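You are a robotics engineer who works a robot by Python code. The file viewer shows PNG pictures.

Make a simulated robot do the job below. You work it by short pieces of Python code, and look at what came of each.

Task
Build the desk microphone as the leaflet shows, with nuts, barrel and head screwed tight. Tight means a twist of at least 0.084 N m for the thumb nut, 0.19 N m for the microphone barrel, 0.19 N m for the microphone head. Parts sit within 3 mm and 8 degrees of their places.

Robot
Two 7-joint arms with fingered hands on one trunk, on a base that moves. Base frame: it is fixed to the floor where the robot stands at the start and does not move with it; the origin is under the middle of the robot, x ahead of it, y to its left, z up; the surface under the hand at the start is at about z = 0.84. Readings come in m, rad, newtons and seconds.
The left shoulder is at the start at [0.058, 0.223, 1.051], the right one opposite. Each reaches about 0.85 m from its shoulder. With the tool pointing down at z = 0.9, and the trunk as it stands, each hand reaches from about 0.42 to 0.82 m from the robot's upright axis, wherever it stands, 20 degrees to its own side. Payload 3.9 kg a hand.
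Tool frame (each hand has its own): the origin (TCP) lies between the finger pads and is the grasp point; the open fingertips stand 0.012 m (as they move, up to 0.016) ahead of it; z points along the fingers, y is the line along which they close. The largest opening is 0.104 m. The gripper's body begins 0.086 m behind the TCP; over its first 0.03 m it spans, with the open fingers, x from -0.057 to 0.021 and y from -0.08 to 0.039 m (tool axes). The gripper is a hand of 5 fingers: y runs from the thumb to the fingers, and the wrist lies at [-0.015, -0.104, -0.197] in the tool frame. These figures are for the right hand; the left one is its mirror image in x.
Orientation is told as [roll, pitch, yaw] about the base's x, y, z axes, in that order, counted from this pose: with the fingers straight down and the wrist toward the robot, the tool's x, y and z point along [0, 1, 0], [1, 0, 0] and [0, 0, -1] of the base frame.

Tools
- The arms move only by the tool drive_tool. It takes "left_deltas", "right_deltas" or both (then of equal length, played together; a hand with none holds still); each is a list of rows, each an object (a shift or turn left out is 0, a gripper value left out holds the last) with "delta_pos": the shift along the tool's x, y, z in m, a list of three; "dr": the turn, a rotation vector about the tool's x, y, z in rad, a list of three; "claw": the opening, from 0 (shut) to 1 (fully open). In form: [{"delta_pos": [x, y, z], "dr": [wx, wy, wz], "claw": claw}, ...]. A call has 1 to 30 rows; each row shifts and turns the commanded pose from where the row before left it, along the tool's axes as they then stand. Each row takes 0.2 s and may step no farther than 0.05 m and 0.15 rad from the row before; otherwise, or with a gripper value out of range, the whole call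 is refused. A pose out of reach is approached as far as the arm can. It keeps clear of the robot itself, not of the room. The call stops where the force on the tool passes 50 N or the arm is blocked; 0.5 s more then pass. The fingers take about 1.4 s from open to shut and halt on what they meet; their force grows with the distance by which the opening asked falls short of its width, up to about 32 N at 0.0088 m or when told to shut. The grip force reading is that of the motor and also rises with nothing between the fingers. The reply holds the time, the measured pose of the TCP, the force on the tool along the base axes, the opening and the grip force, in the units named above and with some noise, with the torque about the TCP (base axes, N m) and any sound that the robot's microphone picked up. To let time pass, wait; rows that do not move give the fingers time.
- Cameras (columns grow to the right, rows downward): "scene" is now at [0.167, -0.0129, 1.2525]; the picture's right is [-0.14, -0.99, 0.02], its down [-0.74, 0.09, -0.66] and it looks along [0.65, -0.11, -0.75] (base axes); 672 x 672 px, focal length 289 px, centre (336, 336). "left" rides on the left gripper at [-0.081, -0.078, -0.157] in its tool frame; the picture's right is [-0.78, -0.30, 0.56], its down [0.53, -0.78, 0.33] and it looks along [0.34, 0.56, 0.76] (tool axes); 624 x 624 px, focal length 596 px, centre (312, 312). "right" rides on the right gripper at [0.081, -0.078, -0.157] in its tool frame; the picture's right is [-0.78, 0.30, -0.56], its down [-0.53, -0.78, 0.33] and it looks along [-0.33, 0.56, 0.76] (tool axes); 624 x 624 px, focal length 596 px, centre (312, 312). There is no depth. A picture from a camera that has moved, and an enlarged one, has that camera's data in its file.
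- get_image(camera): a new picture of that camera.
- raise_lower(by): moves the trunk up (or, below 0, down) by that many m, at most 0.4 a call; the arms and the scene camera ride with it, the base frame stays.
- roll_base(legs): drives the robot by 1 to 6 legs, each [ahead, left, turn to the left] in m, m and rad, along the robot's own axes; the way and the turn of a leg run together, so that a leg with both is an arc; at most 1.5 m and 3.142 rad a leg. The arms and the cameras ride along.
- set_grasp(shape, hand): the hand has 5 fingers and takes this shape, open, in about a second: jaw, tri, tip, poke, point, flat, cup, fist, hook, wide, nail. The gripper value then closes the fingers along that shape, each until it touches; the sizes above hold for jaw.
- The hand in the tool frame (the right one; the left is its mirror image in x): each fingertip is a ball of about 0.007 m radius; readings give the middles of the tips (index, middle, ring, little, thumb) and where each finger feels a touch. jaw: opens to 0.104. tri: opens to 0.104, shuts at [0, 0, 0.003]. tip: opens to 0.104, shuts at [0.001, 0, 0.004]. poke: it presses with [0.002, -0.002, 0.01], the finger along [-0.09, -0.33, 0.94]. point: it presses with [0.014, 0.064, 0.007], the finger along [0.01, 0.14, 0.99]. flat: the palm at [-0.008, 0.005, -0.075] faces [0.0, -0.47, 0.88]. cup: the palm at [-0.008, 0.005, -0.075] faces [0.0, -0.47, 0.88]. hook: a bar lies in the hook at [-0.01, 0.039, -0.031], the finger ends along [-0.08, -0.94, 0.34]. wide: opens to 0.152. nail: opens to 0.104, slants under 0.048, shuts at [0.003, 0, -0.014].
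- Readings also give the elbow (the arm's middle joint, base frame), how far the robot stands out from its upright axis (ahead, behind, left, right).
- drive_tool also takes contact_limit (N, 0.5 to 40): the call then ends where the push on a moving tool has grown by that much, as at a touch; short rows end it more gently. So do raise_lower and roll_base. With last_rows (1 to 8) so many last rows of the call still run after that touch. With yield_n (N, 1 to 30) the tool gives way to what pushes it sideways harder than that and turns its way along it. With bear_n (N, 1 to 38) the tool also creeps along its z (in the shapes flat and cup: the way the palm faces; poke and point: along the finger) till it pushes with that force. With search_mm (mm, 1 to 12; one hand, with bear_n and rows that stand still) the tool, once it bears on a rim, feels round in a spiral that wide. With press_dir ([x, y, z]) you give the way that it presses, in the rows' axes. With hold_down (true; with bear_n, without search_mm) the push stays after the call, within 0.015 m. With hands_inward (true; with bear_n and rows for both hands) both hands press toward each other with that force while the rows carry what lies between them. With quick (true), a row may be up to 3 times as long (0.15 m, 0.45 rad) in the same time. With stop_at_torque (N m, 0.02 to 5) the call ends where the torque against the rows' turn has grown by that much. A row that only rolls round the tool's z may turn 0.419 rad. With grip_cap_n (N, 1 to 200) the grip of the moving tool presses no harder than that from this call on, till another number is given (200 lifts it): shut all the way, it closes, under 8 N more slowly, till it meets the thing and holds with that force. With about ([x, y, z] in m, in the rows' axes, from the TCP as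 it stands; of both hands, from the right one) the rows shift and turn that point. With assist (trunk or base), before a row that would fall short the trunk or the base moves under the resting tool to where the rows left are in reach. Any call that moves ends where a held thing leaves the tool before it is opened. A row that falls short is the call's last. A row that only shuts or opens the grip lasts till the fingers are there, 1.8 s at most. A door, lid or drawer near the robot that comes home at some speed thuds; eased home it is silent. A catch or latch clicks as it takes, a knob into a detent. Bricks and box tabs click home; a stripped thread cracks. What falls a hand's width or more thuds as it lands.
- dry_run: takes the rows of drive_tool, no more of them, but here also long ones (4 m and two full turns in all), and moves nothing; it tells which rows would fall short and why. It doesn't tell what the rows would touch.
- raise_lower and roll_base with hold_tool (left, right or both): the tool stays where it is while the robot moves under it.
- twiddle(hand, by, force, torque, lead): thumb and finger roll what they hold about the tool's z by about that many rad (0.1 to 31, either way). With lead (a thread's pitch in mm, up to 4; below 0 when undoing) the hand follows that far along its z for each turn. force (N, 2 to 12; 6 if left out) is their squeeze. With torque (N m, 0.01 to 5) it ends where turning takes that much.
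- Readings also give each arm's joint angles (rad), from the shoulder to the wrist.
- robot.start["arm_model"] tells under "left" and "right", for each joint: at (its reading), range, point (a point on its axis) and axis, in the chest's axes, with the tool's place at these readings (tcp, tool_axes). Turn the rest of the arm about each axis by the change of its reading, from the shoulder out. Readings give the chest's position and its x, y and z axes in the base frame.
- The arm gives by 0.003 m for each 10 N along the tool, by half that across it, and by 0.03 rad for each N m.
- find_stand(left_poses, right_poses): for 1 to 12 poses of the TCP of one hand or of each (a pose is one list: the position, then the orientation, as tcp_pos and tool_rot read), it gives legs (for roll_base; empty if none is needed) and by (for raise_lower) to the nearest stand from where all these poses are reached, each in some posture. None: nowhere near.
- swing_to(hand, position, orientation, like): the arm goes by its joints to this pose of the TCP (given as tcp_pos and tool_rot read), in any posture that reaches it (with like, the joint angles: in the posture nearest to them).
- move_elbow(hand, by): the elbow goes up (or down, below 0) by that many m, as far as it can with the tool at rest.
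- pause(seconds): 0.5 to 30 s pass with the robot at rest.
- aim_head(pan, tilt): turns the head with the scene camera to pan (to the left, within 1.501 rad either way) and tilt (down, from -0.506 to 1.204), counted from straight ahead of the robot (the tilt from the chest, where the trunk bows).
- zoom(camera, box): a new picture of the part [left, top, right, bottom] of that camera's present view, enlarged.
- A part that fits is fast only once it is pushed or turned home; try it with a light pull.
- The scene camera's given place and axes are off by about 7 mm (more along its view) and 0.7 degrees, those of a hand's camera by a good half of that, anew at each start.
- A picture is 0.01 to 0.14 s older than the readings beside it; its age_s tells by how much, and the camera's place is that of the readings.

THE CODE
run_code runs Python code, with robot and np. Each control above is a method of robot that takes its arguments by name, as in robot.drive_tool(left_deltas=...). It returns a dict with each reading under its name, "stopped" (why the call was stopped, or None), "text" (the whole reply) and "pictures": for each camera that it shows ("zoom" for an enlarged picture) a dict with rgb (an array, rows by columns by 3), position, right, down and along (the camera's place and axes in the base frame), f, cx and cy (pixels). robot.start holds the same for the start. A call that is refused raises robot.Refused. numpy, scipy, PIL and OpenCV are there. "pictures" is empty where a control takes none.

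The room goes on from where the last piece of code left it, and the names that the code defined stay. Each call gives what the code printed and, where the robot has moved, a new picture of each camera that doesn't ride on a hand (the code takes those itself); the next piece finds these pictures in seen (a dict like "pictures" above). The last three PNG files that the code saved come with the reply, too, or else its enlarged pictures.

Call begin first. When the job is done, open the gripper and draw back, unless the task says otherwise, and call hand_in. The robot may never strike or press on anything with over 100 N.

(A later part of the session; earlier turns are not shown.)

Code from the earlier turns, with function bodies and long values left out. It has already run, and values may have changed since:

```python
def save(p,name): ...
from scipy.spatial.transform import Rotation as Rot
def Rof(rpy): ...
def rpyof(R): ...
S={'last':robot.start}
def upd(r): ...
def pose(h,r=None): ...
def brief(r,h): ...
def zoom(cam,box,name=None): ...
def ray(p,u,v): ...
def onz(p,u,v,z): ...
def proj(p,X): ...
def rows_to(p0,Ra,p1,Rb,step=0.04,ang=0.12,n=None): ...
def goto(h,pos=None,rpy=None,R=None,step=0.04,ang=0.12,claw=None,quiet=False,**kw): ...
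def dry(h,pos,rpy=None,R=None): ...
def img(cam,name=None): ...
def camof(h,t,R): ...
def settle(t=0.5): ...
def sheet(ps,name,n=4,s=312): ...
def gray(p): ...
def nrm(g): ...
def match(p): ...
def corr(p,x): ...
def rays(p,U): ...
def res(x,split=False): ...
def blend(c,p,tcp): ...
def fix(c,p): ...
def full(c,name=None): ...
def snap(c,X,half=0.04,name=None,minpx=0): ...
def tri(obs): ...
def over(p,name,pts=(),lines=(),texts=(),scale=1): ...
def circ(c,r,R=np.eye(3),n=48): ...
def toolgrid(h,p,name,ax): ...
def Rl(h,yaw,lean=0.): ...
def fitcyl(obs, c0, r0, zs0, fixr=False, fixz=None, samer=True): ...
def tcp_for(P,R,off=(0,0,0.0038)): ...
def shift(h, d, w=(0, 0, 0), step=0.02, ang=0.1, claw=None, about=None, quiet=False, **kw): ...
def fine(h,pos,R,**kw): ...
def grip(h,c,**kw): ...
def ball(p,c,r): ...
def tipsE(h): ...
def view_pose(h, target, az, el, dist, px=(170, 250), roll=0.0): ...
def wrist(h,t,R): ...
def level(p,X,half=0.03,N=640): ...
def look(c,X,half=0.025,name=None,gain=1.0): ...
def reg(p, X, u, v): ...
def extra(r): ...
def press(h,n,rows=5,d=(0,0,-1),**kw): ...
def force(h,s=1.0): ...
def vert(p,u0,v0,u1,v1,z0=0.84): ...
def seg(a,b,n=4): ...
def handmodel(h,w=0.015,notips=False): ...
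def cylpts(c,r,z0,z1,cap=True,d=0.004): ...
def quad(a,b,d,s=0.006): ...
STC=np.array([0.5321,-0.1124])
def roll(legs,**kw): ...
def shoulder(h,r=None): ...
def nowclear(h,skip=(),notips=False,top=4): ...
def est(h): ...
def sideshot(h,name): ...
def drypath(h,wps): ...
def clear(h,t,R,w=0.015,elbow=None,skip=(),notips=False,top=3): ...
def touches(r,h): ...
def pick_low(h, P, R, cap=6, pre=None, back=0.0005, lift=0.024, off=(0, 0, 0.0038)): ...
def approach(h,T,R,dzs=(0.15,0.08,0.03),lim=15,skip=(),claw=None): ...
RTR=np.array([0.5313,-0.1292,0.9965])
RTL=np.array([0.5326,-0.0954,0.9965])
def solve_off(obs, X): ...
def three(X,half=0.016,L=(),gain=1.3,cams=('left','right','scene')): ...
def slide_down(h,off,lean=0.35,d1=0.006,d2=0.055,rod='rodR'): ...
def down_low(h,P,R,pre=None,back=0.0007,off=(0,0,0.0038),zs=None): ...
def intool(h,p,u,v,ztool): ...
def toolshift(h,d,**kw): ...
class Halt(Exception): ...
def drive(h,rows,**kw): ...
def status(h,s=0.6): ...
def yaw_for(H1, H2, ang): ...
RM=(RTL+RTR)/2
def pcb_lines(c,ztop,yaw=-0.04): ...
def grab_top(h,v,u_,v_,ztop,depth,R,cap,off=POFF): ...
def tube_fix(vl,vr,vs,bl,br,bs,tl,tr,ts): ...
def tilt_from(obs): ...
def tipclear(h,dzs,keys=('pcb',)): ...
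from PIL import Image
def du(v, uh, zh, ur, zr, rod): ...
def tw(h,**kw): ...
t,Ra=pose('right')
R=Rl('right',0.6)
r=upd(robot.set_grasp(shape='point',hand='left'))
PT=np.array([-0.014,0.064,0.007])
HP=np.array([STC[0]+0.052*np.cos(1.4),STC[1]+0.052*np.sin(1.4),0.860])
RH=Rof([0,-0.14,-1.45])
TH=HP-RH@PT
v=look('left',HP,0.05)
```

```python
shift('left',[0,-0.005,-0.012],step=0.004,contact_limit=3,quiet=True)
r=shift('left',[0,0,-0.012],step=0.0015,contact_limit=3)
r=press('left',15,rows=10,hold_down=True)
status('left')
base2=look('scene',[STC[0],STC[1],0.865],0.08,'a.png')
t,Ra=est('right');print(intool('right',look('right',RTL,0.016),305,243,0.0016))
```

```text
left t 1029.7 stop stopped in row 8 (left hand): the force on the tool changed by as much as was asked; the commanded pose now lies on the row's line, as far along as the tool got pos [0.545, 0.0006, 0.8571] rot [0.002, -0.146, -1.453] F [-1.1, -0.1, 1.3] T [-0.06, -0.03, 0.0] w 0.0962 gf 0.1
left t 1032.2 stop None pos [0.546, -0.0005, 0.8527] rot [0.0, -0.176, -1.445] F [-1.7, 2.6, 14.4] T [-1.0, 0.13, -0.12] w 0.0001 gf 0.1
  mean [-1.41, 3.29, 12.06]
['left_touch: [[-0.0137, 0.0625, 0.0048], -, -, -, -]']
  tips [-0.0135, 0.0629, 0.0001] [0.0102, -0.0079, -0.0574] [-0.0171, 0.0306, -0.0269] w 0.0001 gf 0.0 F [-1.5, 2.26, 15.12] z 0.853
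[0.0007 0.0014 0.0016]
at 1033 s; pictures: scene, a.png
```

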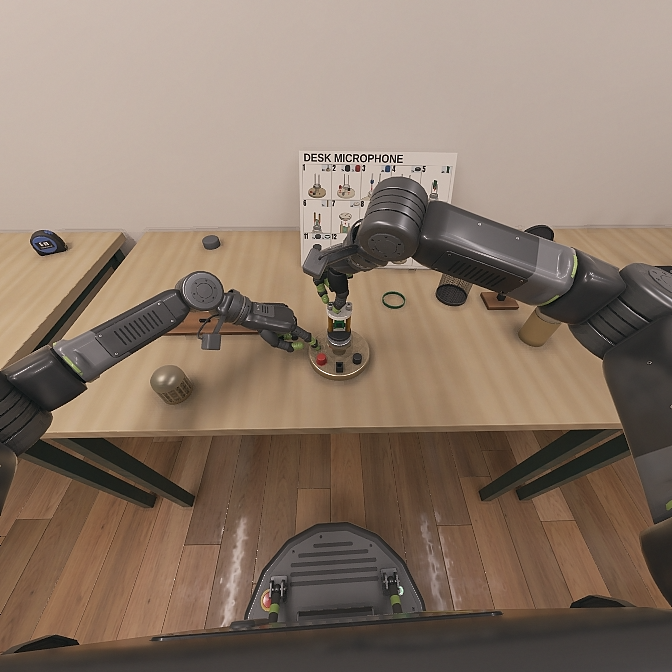

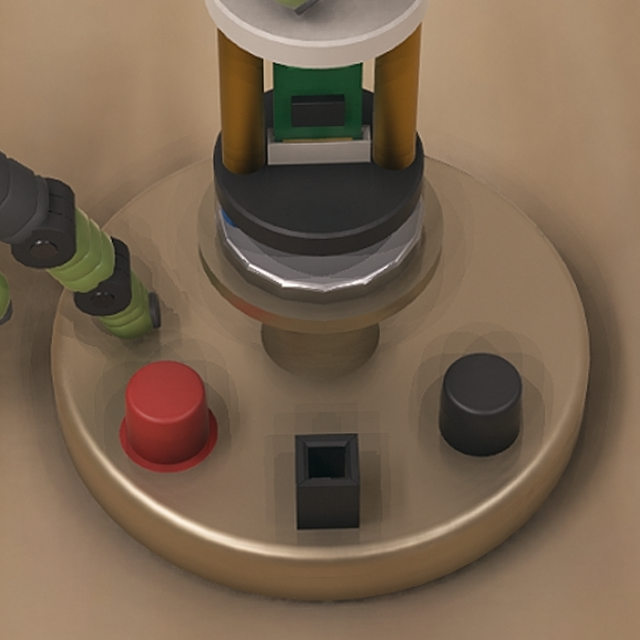

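```python
r=drive('right',[{'claw':0.17}],grip_cap_n=200);brief(r,'right')
pre=look('right',RTL,0.016)
r=tw('right',by=10,force=8,torque=0.11,lead=0.7)
print(r['left_force'] if 'left_force' in r else [k for k in r if 'force' in k])
settle()
v=look('right',RTL,0.016,'a.png',gain=1.3)
base3=look('scene',[STC[0],STC[1],0.865],0.08,'b.png')
status('left')
```

```text
right t 1033.2 stop None pos [0.5346, -0.097, 1.0015] rot [-0.004, -0.004, 0.606] F [-0.6, 0.0, 0.9] T [-0.02, -0.03, 0.02] w 0.0151 gf 0.1
time: 1069.1
fingers rolled: 7.732
strokes: 9
stopped: it turns too hard, or the strokes slip, at about 0.07 N m
right t 1069.1 stop it turns too hard, or the strokes slip, at about 0.07 N m pos [0.5305, -0.1, 1.0033] rot [0.004, 0.005, -1.564] F [0.3, 13.7, 4.4] T [-0.01, -0.03, 0.05] w 0.0204 gf 0.1
['left_contact_force', 'left_mean force', 'left_finger_force', 'right_contact_force', 'right_mean force', 'right_finger_force']
['left_touch: [[-0.0147, 0.064, 0.0034], -, -, -, -]']
  tips [-0.0134, 0.0632, -0.0014] [0.0102, -0.0079, -0.0574] [-0.0171, 0.0306, -0.0269] w 0.0001 gf 0.1 F [0.05, -0.57, 14.16] z 0.8509
at 1070 s; pictures: scene, a.png, b.png
```

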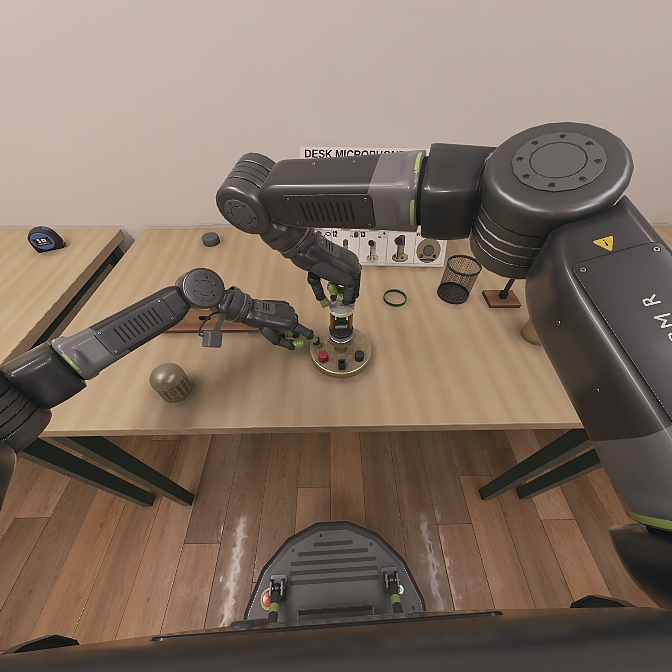

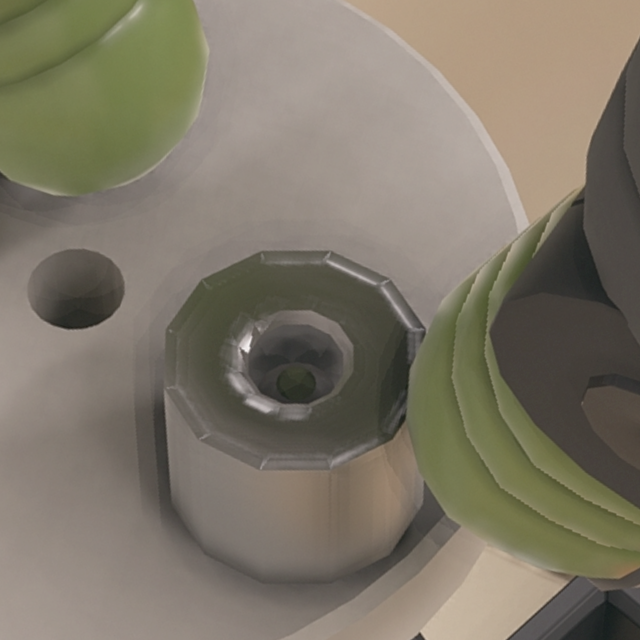

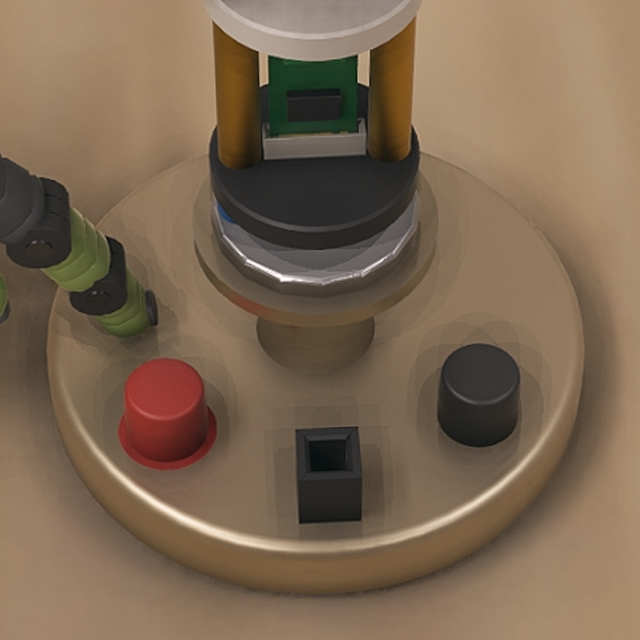

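```python
r=settle(1.0);print(r['text'])
v=look('scene',RM+[0,0,0.0],0.06,'a.png',gain=1.3)
full('left','b.png');full('right','c.png')
```

```text
time: 1071.3
left_tcp_pos: [0.547, -0.002, 0.8518]
left_tool_rot: [-0.001, -0.175, -1.443]
left_contact_force: [0.0, -3.7, 14.7]
left_mean force: [-0.02, -2.75, 13.98]
left_still pressing with: 15
left_ft_torque: [-0.91, 0.08, 0.01]
left_grip_width: 0.0001
left_finger_force: 0.2
left_shape: point
left_fingertips: [[-0.0134, 0.0632, -0.0014], [0.0102, -0.0079, -0.0574], [0.0253, -0.0084, -0.0633], [0.0361, -0.0106, -0.0663], [-0.0171, 0.0306, -0.0269]]
left_touch: [[-0.0152, 0.0651, 0.0034], -, -, -, -]
left_joint angles: [1.157, 0.656, -1.241, 1.473, 1.798, -0.963, -0.873]
left_elbow: [0.3161, 0.3259, 1.0357]
right_tcp_pos: [0.5307, -0.1002, 1.0034]
right_tool_rot: [0.004, 0.005, -1.564]
right_contact_force: [0.9, 13.7, 3.9]
right_mean force: [1.16, 14.51, 4.72]
right_ft_torque: [0.0, 0.02, 0.08]
right_grip_width: 0.0209
right_finger_force: 0.0
right_shape: tip
right_fingertips: [[-0.0001, 0.0177, 0.0044], [-0.0091, -0.0036, -0.0461], [-0.0256, -0.0071, -0.0552], [-0.0359, -0.0083, -0.0621], [0.0004, -0.0178, 0.0032]]
right_touch: [[0.0035, 0.025, 0.0063], -, -, -, -]
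right_joint angles: [1.913, -0.044, -1.852, 1.203, 1.686, -1.995, 2.7]
right_elbow: [0.3797, -0.2714, 1.2421]
trunk travel left (down, up): [-0.271, 0.12]
robot x, y, heading: [0.0375, -0.082, -0.003]
stands out: [0.569, 0.383, 0.488, 0.276]
chest position: [0.0257, -0.0746, 1.1561]
chest axes: [[0.9985, -0.005, -0.0537], [0.0048, 1.0, -0.0034], [0.0537, 0.0031, 0.9986]]
head pan, tilt: [-0.052, 0.799]
at 1071 s; pictures: scene, a.png, b.png, c.png
```

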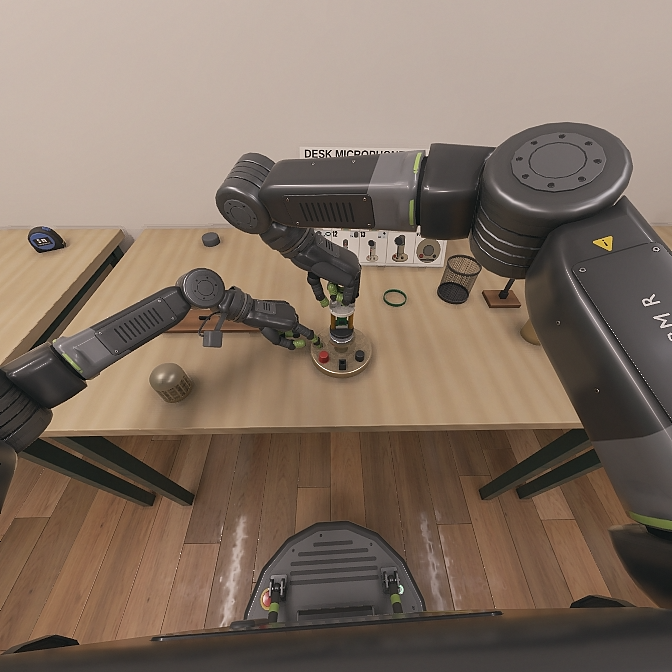

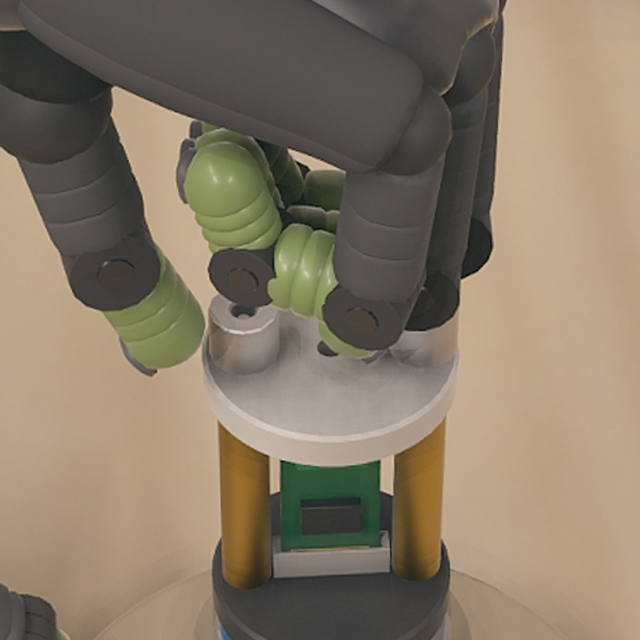

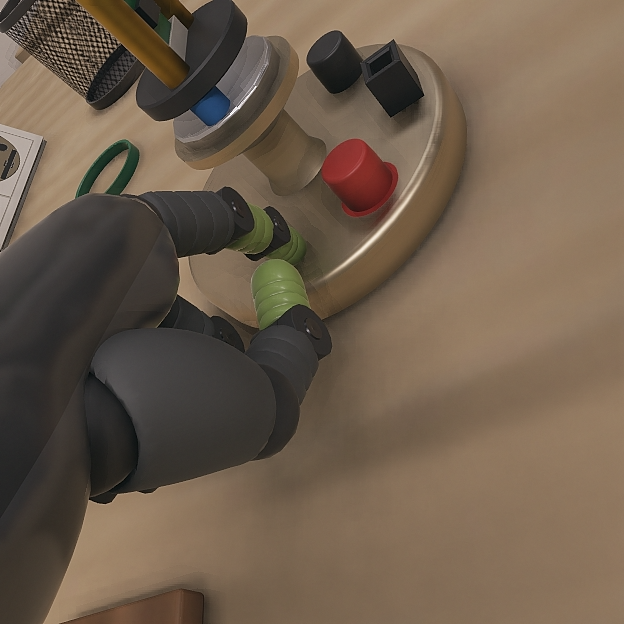

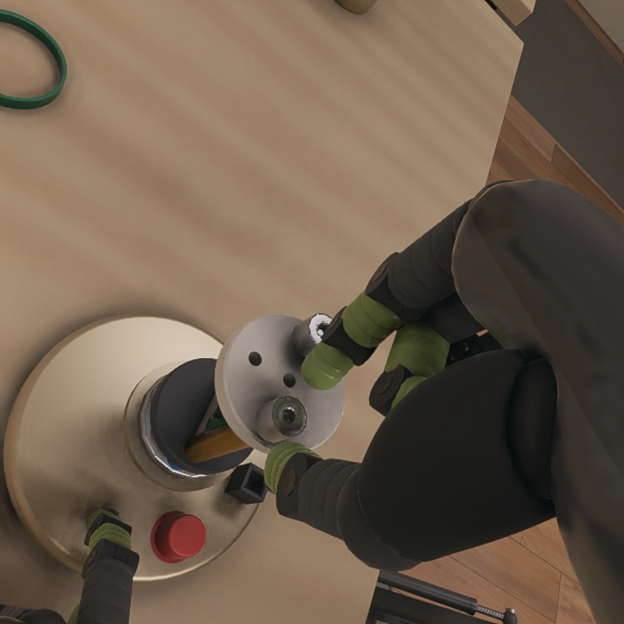

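```python
r=shift('right',[0,0.0035,0.0005],step=0.001);status('right')
F=np.array(S['last']['right_mean force'])
if np.linalg.norm(F)>4:
    r=shift('right',[0,0.0015,0.0005],step=0.001);status('right')
r=shift('right',[0,0,0.035],step=0.005);status('right');status('left')
v=look('scene',RM+[0,0,-0.05],0.1,'a.png',gain=1.3)
```

```text
right t 1072.7 stop None pos [0.5307, -0.0976, 1.0022] rot [0.004, 0.005, -1.564] F [2.5, 12.5, 3.0] T [0.01, -0.03, 0.07] w 0.0218 gf 0.1
['right_touch: [[0.0021, 0.027, 0.0055], -, -, -, -]']
  tips [-0.0005, 0.0184, 0.004] [-0.0091, -0.0036, -0.0461] [0.0004, -0.0178, 0.0032] w 0.0227 gf 0.0 F [1.31, 11.55, 3.49] z 1.0036
right t 1074.2 stop None pos [0.5308, -0.0979, 1.0035] rot [0.003, 0.001, -1.569] F [1.1, 8.9, 3.9] T [-0.06, -0.04, 0.07] w 0.0227 gf 0.0
['right_touch: [[0.0015, 0.0265, 0.0066], -, -, -, -]']
  tips [-0.0002, 0.0189, 0.0034] [-0.0091, -0.0036, -0.0461] [0.0004, -0.0178, 0.0032] w 0.0226 gf 0.0 F [0.94, 8.08, 3.7] z 1.0035
right t 1076.8 stop None pos [0.5296, -0.1018, 1.0377] rot [0.001, 0.001, -1.573] F [-0.3, 0.2, -0.2] T [0.01, 0.01, -0.01] w 0.0226 gf 0.0
[]
  tips [0.0004, 0.0178, 0.0048] [-0.0091, -0.0036, -0.0461] [0.0004, -0.0178, 0.0032] w 0.0226 gf 0.1 F [0.01, -0.13, 0.18] z 1.0378
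['left_touch: [[-0.0155, 0.0632, 0.0051], -, -, -, -]']
  tips [-0.0135, 0.0617, 0.0001] [0.0102, -0.0079, -0.0574] [-0.0171, 0.0306, -0.0269] w 0.0959 gf 0.1 F [-0.69, -3.43, 15.61] z 0.854
at 1078 s; pictures: scene, a.png
```

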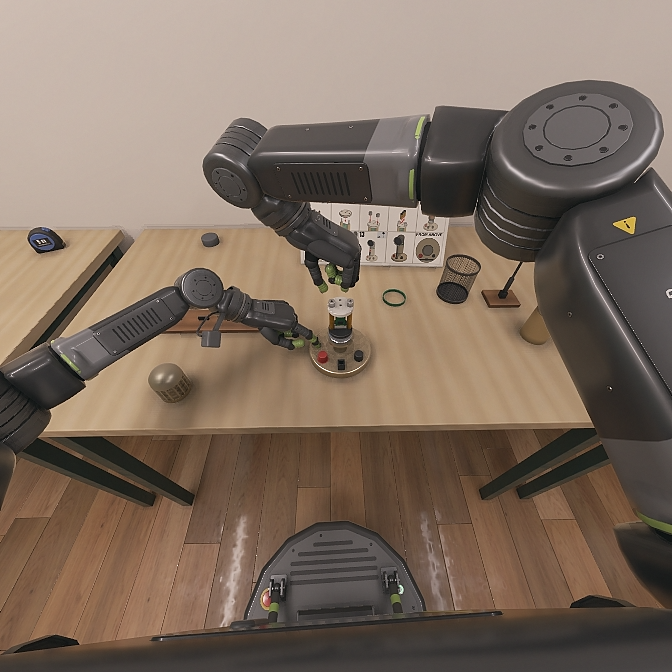

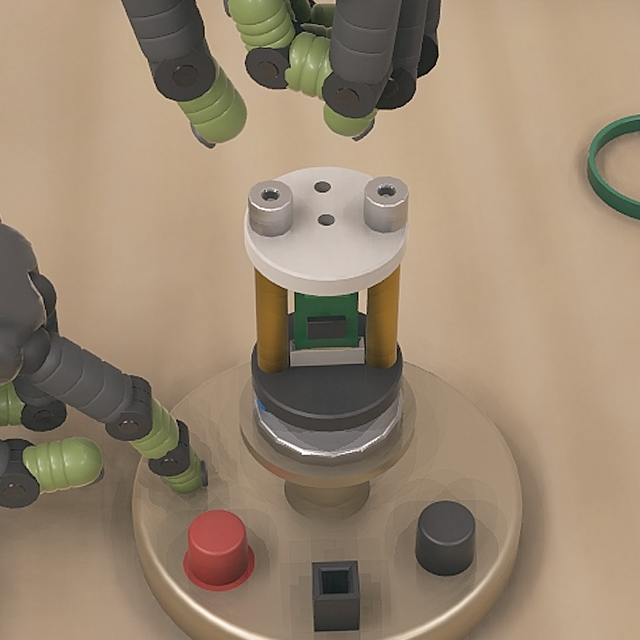

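```python
R=Rl('right',0.7)
goto('right',[RTL[0],RTL[1],1.04],R=R,ang=0.12,step=0.01);nowclear('right')
print(S['last']['right_joint angles']);status('left')
v=look('right',RM,0.035,gain=1.2);over(v,'a.png',pts=[RTL+[0,0,0.002],RTR+[0,0,0.002]])
vs=look('scene',RM,0.035,gain=1.2);over(vs,'b.png',pts=[RTL+[0,0,0.002],RTR+[0,0,0.002]])
```

```text
right t 1083.1 stop None pos [0.5326, -0.0948, 1.0392] rot [-0.003, -0.002, 0.697] F [0.1, 0.5, -1.0] T [-0.01, 0.02, -0.02] w 0.0226 gf 0.1
right clear [(34, 'rodL'), (37, 'rodR'), (39, 'plate'), (48, 'tubeL')] upper arm (323, 'barrel') elbow [ 0.3387 -0.4525  1.2553]
[1.995, 0.522, -1.775, 1.789, 1.497, -0.948, 0.656]
['left_touch: [[-0.0147, 0.0633, 0.0037], -, -, -, -]']
  tips [-0.0135, 0.0617, 0.0001] [0.0102, -0.0079, -0.0574] [-0.0171, 0.0306, -0.0269] w 0.0 gf 0.0 F [-0.28, -2.02, 15.83] z 0.854
at 1084 s; pictures: scene, a.png, b.png
```

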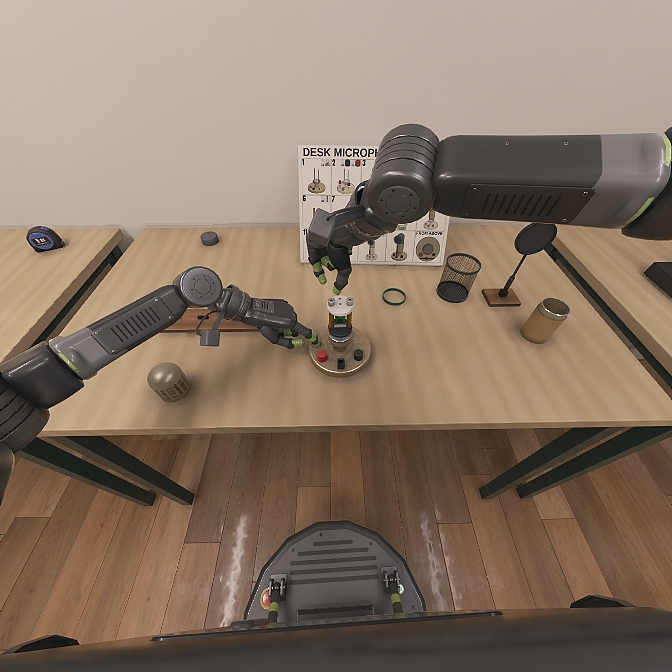

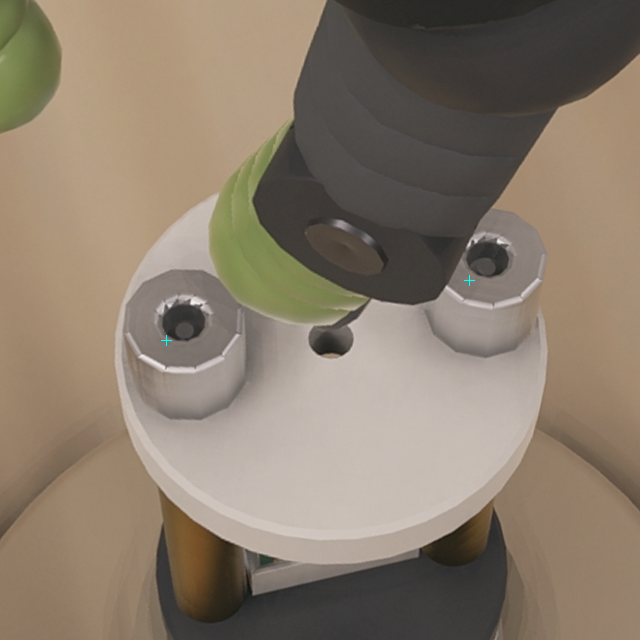

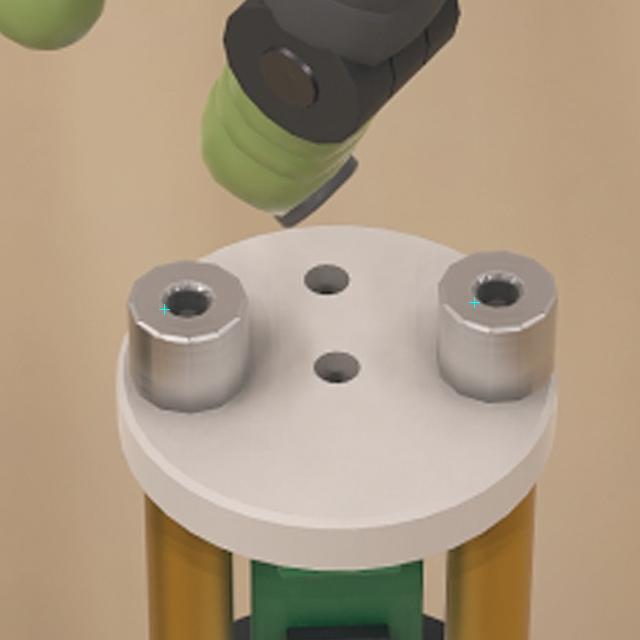

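```python
ZN=0.9985
NL=onz(v,184,319,ZN);NR=onz(v,489,257,ZN);print(NL,NR,onz(vs,188,299,ZN),onz(vs,497,290,ZN))
def tq(h,n=12,c=None):
    F=[];T=[]
    for i in range(n):
        r=upd(robot.pause(seconds=0.5));F.append(r[h+'_mean force']);T.append(r[h+'_ft_torque'])
    F=np.mean(F,0);Ts=np.std(T,0);T=np.mean(T,0);t,R=pose(h)
    Tc=T+(np.cross(-R@np.array(c),F) if c is not None else 0)
    print('  F',F.round(2),'T',T.round(3),'sd',Ts.round(3),'about axis',round(float(Tc[2]),3),'yaw',r[h+'_tool_rot'][2],'gf',r[h+'_finger_force'],'w',r[h+'_grip_width']);extra(r);return Tc[2],F
R=Rl('right',0.9);NOFF=(0.0008,-0.0012,0.0035)
down_low('right',NL,R,pre=0.2,off=NOFF,zs=0.9875,back=0.0009)
t,Ra=est('right');c=t+Ra@np.array(NOFF);c[2]=ZN
v=look('right',c,0.016,gain=1.1);over(v,'a.png',pts=[c])
T0,F0=tq('right',16)
```

```text
[ 0.5348 -0.0978  0.9985] [ 0.5337 -0.1321  0.9985] [ 0.5342 -0.098   0.9985] [ 0.5332 -0.1318  0.9985]
right t 1087.1 stop stopped in row 7 (right hand): the force on the tool changed by as much as was asked; the commanded pose now lies on the row's line, as far along as the tool got pos [0.5372, -0.0973, 0.999] rot [0.004, 0.003, 0.902] F [0.2, -0.5, -0.4] T [0.04, -0.01, -0.01] w 0.0227 gf 0.0
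[]
F [-0.16, 0.29, 0.32] pos [0.5369, -0.0968, 0.9998]
  F [-0.01 -0.01 -0.02] T [ 0.001 -0.001 -0.003] sd [0.016 0.017 0.023] about axis -0.003 yaw 0.902 gf 0.0 w 0.0219
at 1096 s; pictures: scene, a.png
```

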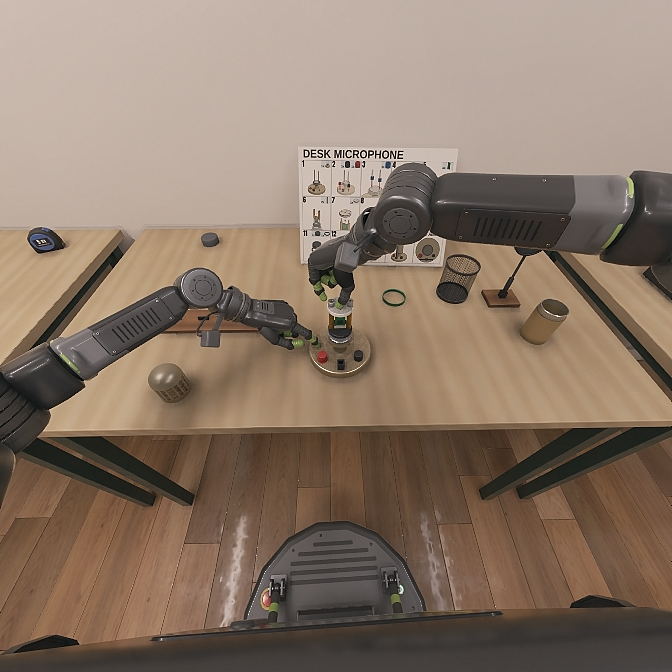

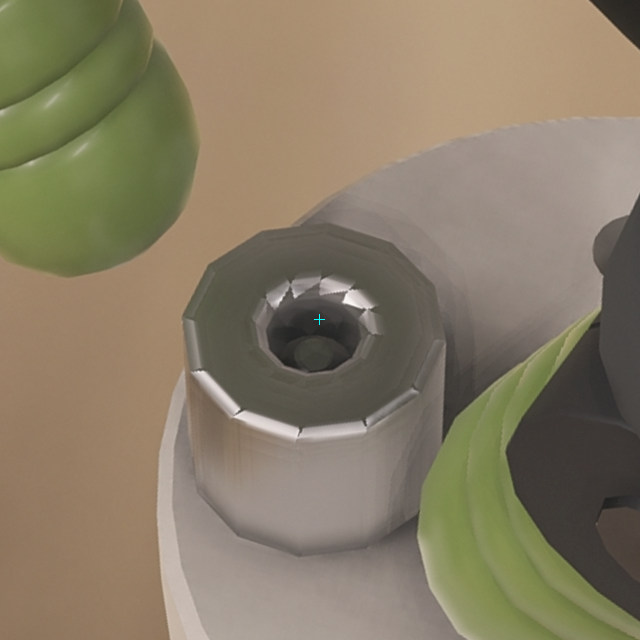

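```python
grip('right',0.0,grip_cap_n=20);status('right',1.0)
tq('right',8,NOFF)
def turn(h,a,off,**kw):
    # clockwise seen from above, about the vertical through the tool point off
    t,R=pose(h);n=int(np.ceil(abs(a)/0.06));ax=R.T@np.array([0,0,-1.])
    return drive(h,[{'dr':[float(x) for x in ax*a/n]}]*n,about=[float(x) for x in off],**kw)
v0=look('right',c,0.016,gain=1.1);save(v0,'a.png')
for i in range(4):
    turn('right',0.06,NOFF);T_,F_=tq('right',8,NOFF)
    if T_>0.1: break
v=look('right',c,0.016,gain=1.1);save(v,'b.png');status('right')
```

```text
right t 1097.7 stop None pos [0.5371, -0.0966, 0.9993] rot [0.004, 0.003, 0.899] F [1.4, 0.4, -0.5] T [0.03, -0.02, 0.01] w 0.0043 gf 19.7
['left_touch: [[-0.0151, 0.0629, 0.0049], -, -, -, -]', 'right_fingertips: [[0.0021, 0.0065, 0.0027], [-0.0089, -0.0043, -0.0531], [-0.0248, -0.0063, -0.0612], [-0.0365, -0.0084, -0.0679], [-0.0002, -0.0085, 0.0016]]', 'right_touch: [[0.0026, 0.005, 0.0031], -, -, -, [0.0002, -0.0085, 0.0015]]']
['right_touch: [[0.0025, 0.0049, 0.0035], -, -, -, [0.0007, -0.0085, 0.0027]]']
  tips [0.0019, 0.0063, 0.0041] [-0.009, -0.0036, -0.0588] [0.0, -0.0101, 0.0021] w 0.0036 gf 20.2 F [0.75, 0.45, 0.05] z 0.9994
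  F [0.78 0.34 0.1 ] T [ 0.049 -0.029 -0.006] sd [0.014 0.013 0.032] about axis -0.006 yaw 0.899 gf 20.6 w 0.0033
  F [ 0.81 -0.5   0.01] T [ 0.03  -0.015  0.023] sd [0.022 0.007 0.01 ] about axis 0.022 yaw 0.843 gf 20.0 w 0.0035
  F [ 1.5  -0.69  0.08] T [ 0.021 -0.034  0.042] sd [0.017 0.009 0.02 ] about axis 0.041 yaw 0.783 gf 20.3 w 0.0034
  F [ 1.27 -0.23  0.  ] T [ 0.019 -0.032  0.069] sd [0.017 0.016 0.019] about axis 0.068 yaw 0.727 gf 20.0 w 0.0034
  F [ 0.77 -1.1   0.04] T [ 0.012 -0.029  0.046] sd [0.014 0.02  0.024] about axis 0.045 yaw 0.661 gf 19.7 w 0.0037
['right_touch: [[0.0007, 0.005, 0.0042], -, -, -, [0.0004, -0.0071, 0.002]]']
  tips [0.0006, 0.0058, 0.004] [-0.0085, -0.0033, -0.0592] [0.0007, -0.0086, 0.0023] w 0.0037 gf 19.8 F [0.79, -0.82, 0.17] z 0.9987
at 1122 s; pictures: scene, a.png, b.png
```

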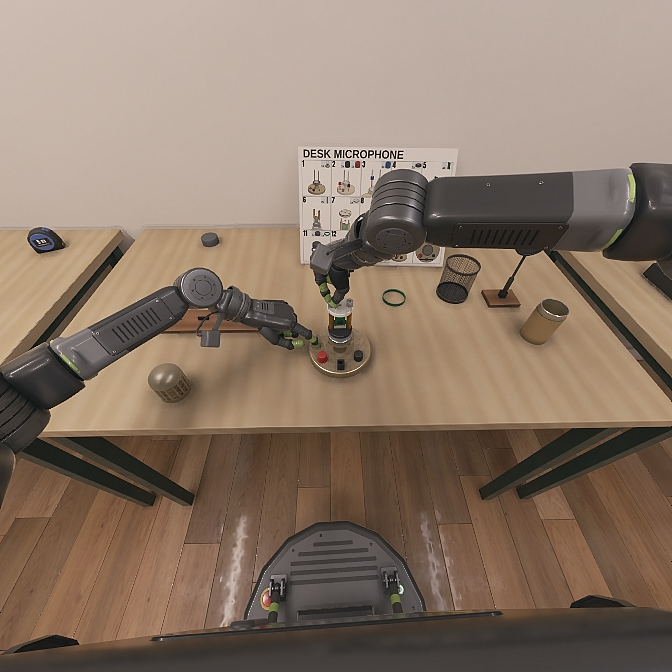

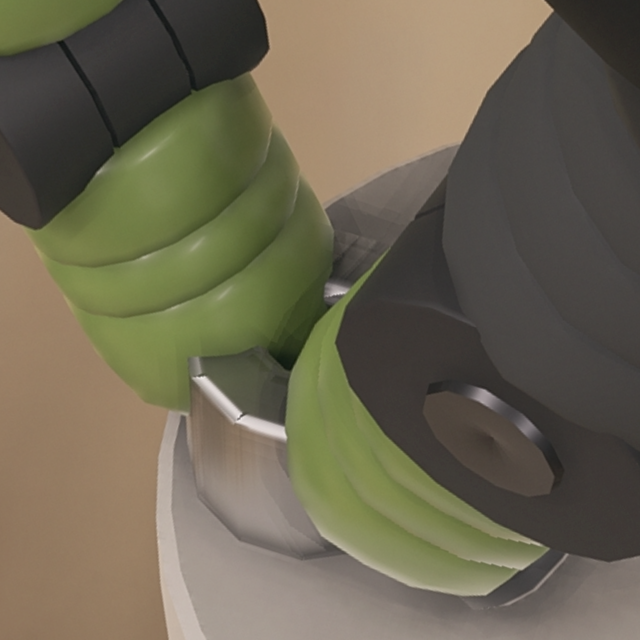

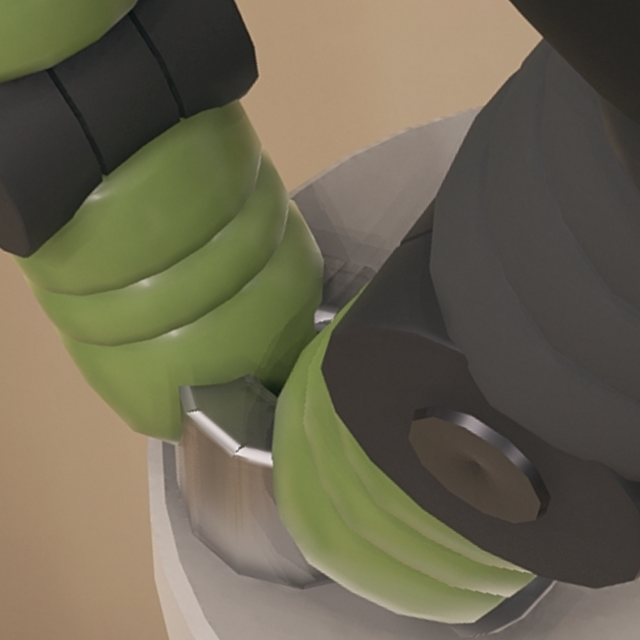

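```python
def vang(v,pts,edge,r=0.0066):
    # world angles of nut corners from their columns, given the column of the left outline
    d=(np.array([NL[0],NL[1],ZN])-v['position'])@v['along'];s=v['f']/d
    az=np.arctan2(v['along'][1],v['along'][0])
    return [ (az+np.pi-np.arcsin(((edge+r*s)-u)/(r*s))) for u in pts]
print(vang(v0,[240],188),vang(v,[235],178))
b0=look('scene',[STC[0],STC[1],0.865],0.08)
for i in range(4):
    turn('right',0.06,NOFF);T_,F_=tq('right',8,NOFF)
    if T_>0.1: break
v1=look('right',c,0.016,gain=1.1);save(v1,'a.png');status('right')
b1=look('scene',[STC[0],STC[1],0.865],0.08);save(b0,'b.png');save(b1,'c.png')
```

```text
[np.float64(2.573455506232291)] [np.float64(2.381489853526207)]
  F [ 0.06 -1.2   0.01] T [ 0.031 -0.011  0.048] sd [0.015 0.023 0.016] about axis 0.046 yaw 0.604 gf 19.6 w 0.0038
  F [-1.4   1.45 -0.09] T [ 0.014 -0.009  0.019] sd [0.018 0.024 0.027] about axis 0.021 yaw 0.545 gf 20.0 w 0.0018
  F [-1.89  0.24  0.  ] T [ 0.022 -0.01   0.046] sd [0.019 0.017 0.013] about axis 0.046 yaw 0.485 gf 19.9 w 0.0018
  F [0.12 0.64 0.14] T [ 0.021 -0.026  0.01 ] sd [0.021 0.022 0.035] about axis 0.011 yaw 0.42 gf 20.4 w 0.0004
['right_touch: [[0.0019, 0.0036, 0.004], -, -, -, [-0.0003, -0.0073, 0.0018]]']
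  tips [0.0019, 0.0047, 0.0046] [-0.0085, -0.0033, -0.0592] [-0.002, -0.0098, 0.0023] w 0.0004 gf 19.9 F [0.48, -0.58, 0.29] z 0.9993
at 1142 s; pictures: scene, a.png, b.png, c.png
```

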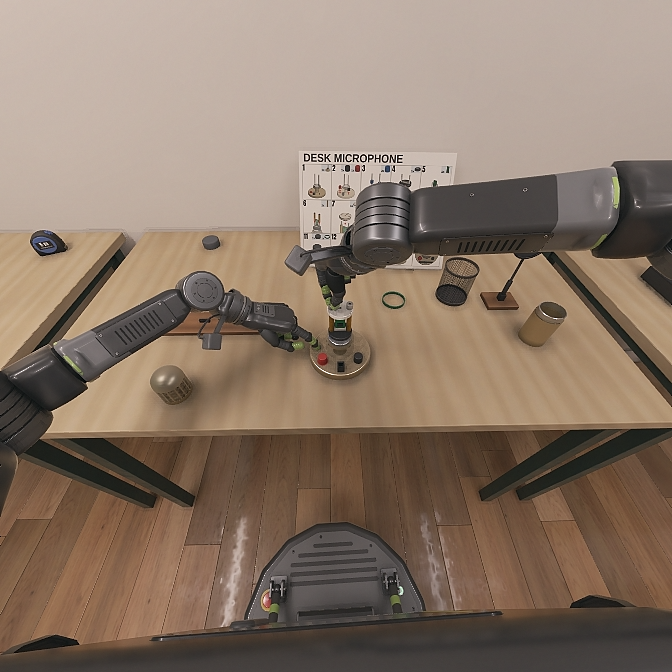

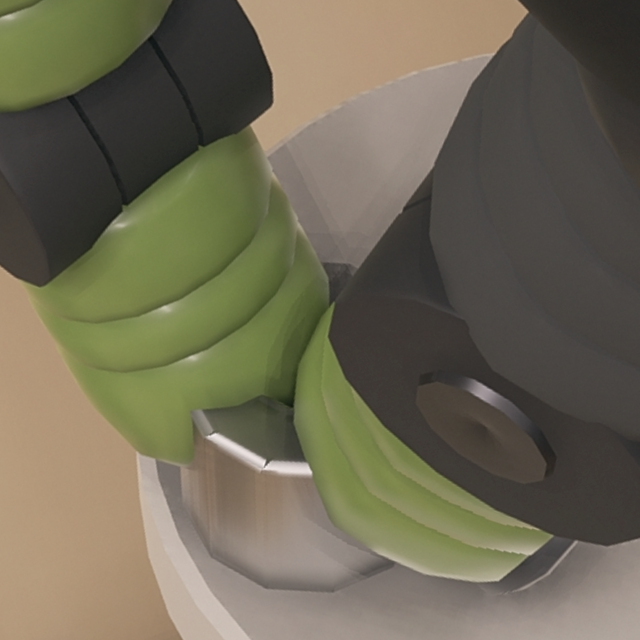

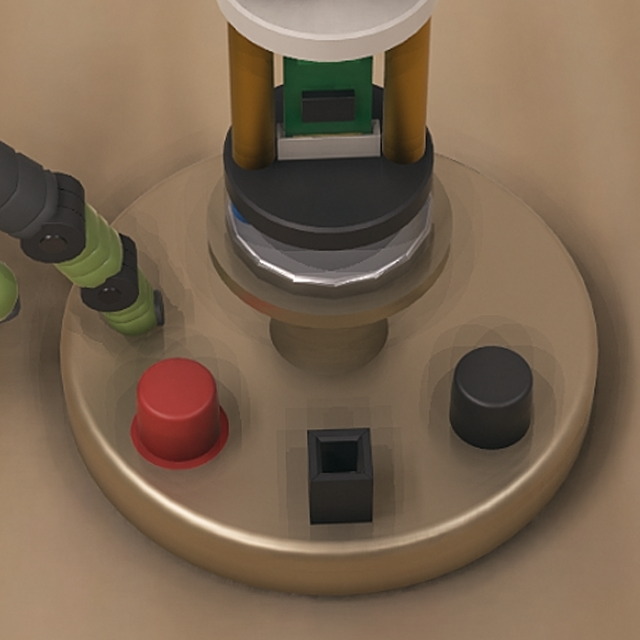

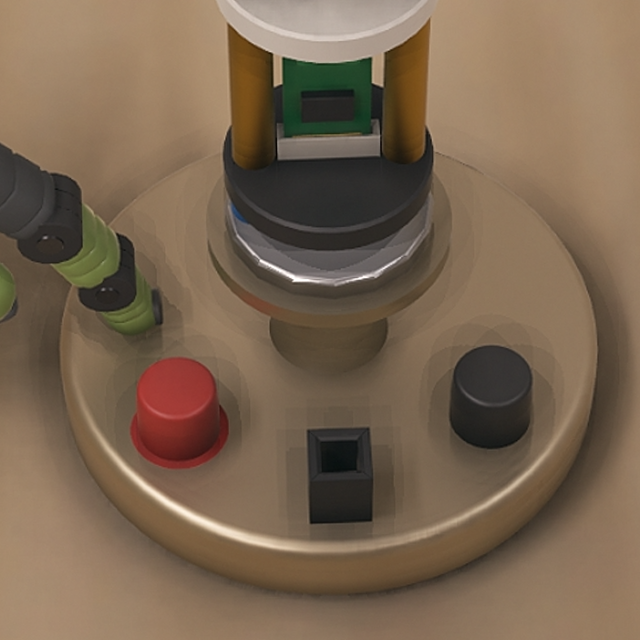

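```python
grip('right',0.2)
turn('right',-0.48,NOFF);settle()
t,Ra=est('right');c=t+Ra@np.array(NOFF);c[2]=ZN
v=look('right',c,0.016,gain=1.1);over(v,'a.png',pts=[c]);print(rpyof(Ra))
```

```text
right t 1143.1 stop None pos [0.5358, -0.0977, 0.9991] rot [0.002, -0.004, 0.42] F [-0.1, 0.4, 0.2] T [0.0, 0.01, 0.02] w 0.0241 gf 0.1
['left_touch: [[-0.0158, 0.0634, 0.0036], -, -, -, -]', 'right_fingertips: [[0.0002, 0.018, 0.0049], [-0.0076, -0.0038, -0.0472], [-0.0251, -0.0069, -0.0568], [-0.0368, -0.0079, -0.0626], [0.0008, -0.0193, 0.003]]']
[ 0.0018 -0.0048  0.8974]
at 1146 s; pictures: scene, a.png
```

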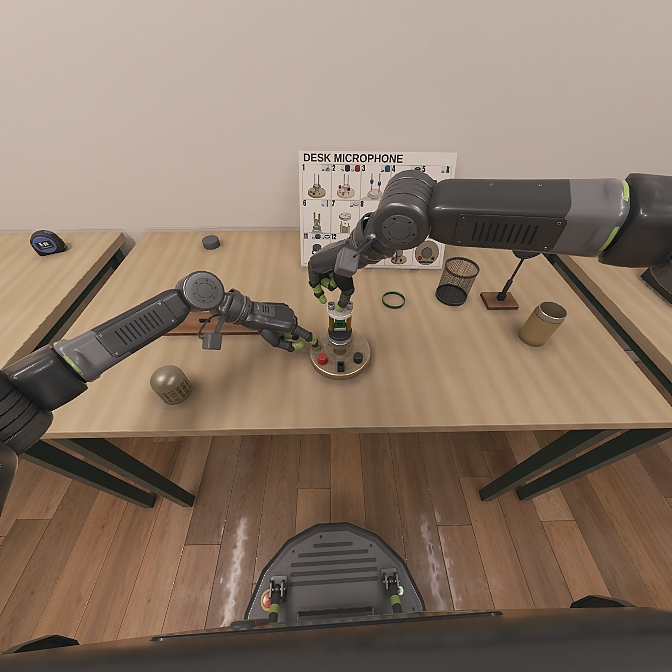

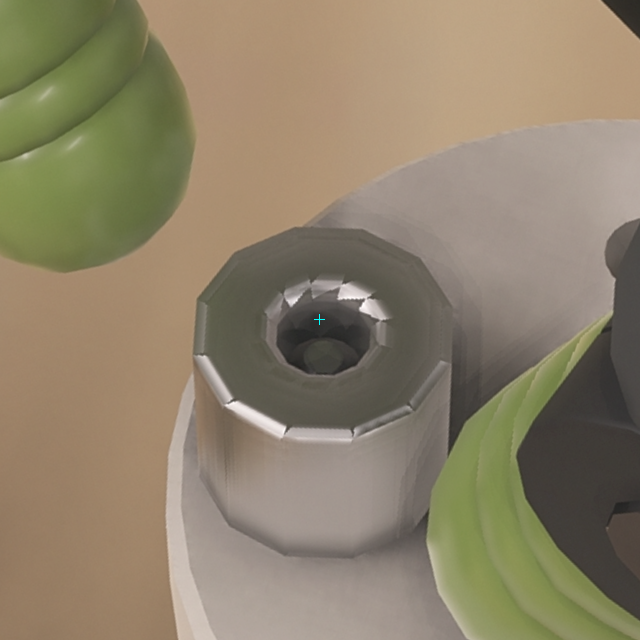

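```python
r=robot.get_image(camera='right');print([k for k in r]);print(r.get('time'))
r=robot.get_image(camera='right');print(r.get('time'),r.get('right_ft_torque'))
r=robot.drive_tool(right_deltas=[{}]);print(r['time'],r['right_ft_torque'],list(r['pictures']))
r=robot.drive_tool(right_deltas=[{}]);print(r['time'],r['right_ft_torque'])
r=robot.dry_run(right_deltas=[{}]);print(r.get('time'),r.get('right_ft_torque'))
```

```text
['stopped', 'text', 'taken', 'pictures']
None
None None
1146.0 [0.02, -0.02, 0.01] []
1146.3 [0.03, -0.05, 0.01]
None None
at 1146 s; pictures: scene
```

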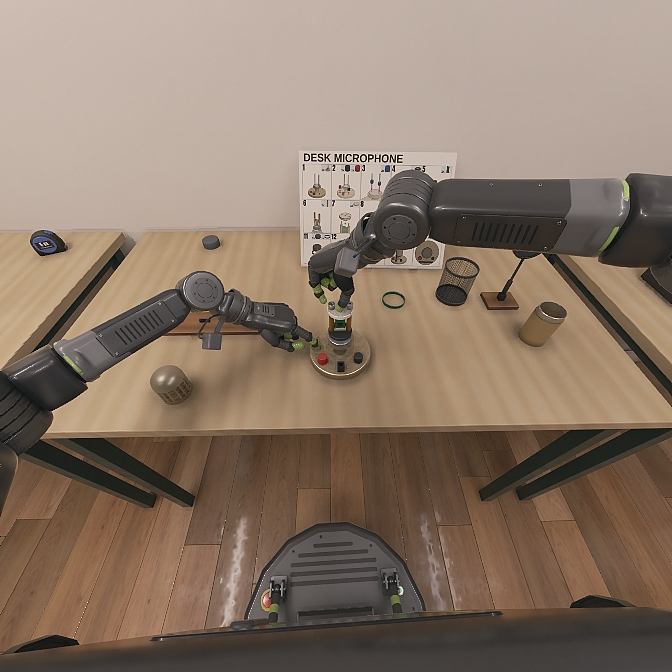

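```python
def tq2(h,n=4,c=None):
    F=[];T=[]
    for i in range(n):
        r=upd(robot.drive_tool(**{h+'_deltas':[{}]}));F.append(r[h+'_contact_force']);T.append(r[h+'_ft_torque'])
    F=np.mean(F,0);T=np.mean(T,0);t,R=pose(h)
    Tc=T+(np.cross(-R@np.array(c),F) if c is not None else 0)
    f=r[h+'_fingertips']
    print('  Tz %.3f'%Tc[2],'F',F.round(1),'yaw',r[h+'_tool_rot'][2],'gf',r[h+'_finger_force'],'tips',f[0],f[4]);extra(r);return Tc[2],F
def montage(ims,name,cols=2,size=320):
    ims=[np.asarray(Image.fromarray(np.asarray(i).astype(np.uint8)).resize((size,size))) for i in ims]
    while len(ims)%cols: ims.append(np.zeros_like(ims[0]))
    Image.fromarray(np.vstack([np.hstack(ims[i:i+cols]) for i in range(0,len(ims),cols)])).save(name)
def nutview(h='right'):
    t,Ra=pose(h);return look(h,t+Ra@np.array([0.0008,-0.0012,0.003]),0.011,gain=1.1)['rgb']
shift('right',[0,0,0.0003],quiet=True)
grip('right',0.0,grip_cap_n=14);settle(0.6)
ims=[nutview()];tq2('right',4,NOFF)
for i in range(8):
    turn('right',0.05,NOFF);T_,F_=tq2('right',4,NOFF);ims.append(nutview())
    if T_>0.11: break
montage(ims,'a.png',3,320)
```

```text
right t 1148.5 stop None pos [0.5357, -0.0983, 0.9998] rot [0.0, 0.001, 0.899] F [-0.5, -1.2, -0.1] T [0.01, 0.01, 0.0] w 0.0104 gf 11.2
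['left_touch: [[-0.0161, 0.0638, 0.0038], -, -, -, -]', 'right_fingertips: [[0.0014, 0.01, 0.0036], [-0.0082, -0.0036, -0.0522], [-0.0252, -0.0065, -0.0611], [-0.0361, -0.007, -0.0665], [0.0007, -0.0132, 0.0026]]', 'right_touch: [[0.0024, 0.0062, 0.0023], -, -, -, [0.0001, -0.0068, 0.0031]]']
  Tz -0.032 F [ 0.2 -1.1  0.3] yaw 0.899 gf 14.4 tips [0.001, 0.0094, 0.0036] [-0.0007, -0.0131, 0.0022]
  Tz -0.015 F [-0.4 -0.2 -0.2] yaw 0.855 gf 13.8 tips [0.001, 0.0094, 0.0036] [-0.0007, -0.0131, 0.0022]
  Tz -0.026 F [-1.  -0.9  0.9] yaw 0.802 gf 14.0 tips [0.001, 0.0094, 0.0036] [-0.0007, -0.0131, 0.0022]
  Tz 0.001 F [-1.6 -1.2 -0.3] yaw 0.748 gf 14.3 tips [0.0014, 0.0087, 0.0029] [-0.0007, -0.0131, 0.0022]
  Tz -0.017 F [-0.8 -1.7  0. ] yaw 0.702 gf 14.4 tips [0.0019, 0.0095, 0.0037] [-0.0007, -0.0131, 0.0022]
  Tz 0.045 F [-0.7 -1.7 -0.2] yaw 0.651 gf 13.8 tips [0.0008, 0.0087, 0.0034] [0.0009, -0.0118, 0.0019]
  Tz 0.071 F [-1.4 -1.2 -0.1] yaw 0.608 gf 13.8 tips [0.0008, 0.0087, 0.0034] [0.0009, -0.0118, 0.0019]
  Tz 0.061 F [-1.6 -0.9 -0.4] yaw 0.555 gf 14.0 tips [0.0008, 0.0087, 0.0034] [0.0009, -0.0118, 0.0019]
  Tz 0.058 F [-1.5 -1.3  0.5] yaw 0.506 gf 14.0 tips [0.0008, 0.0087, 0.0034] [0.0003, -0.0121, 0.0017]
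at 1167 s; pictures: scene, a.png
```

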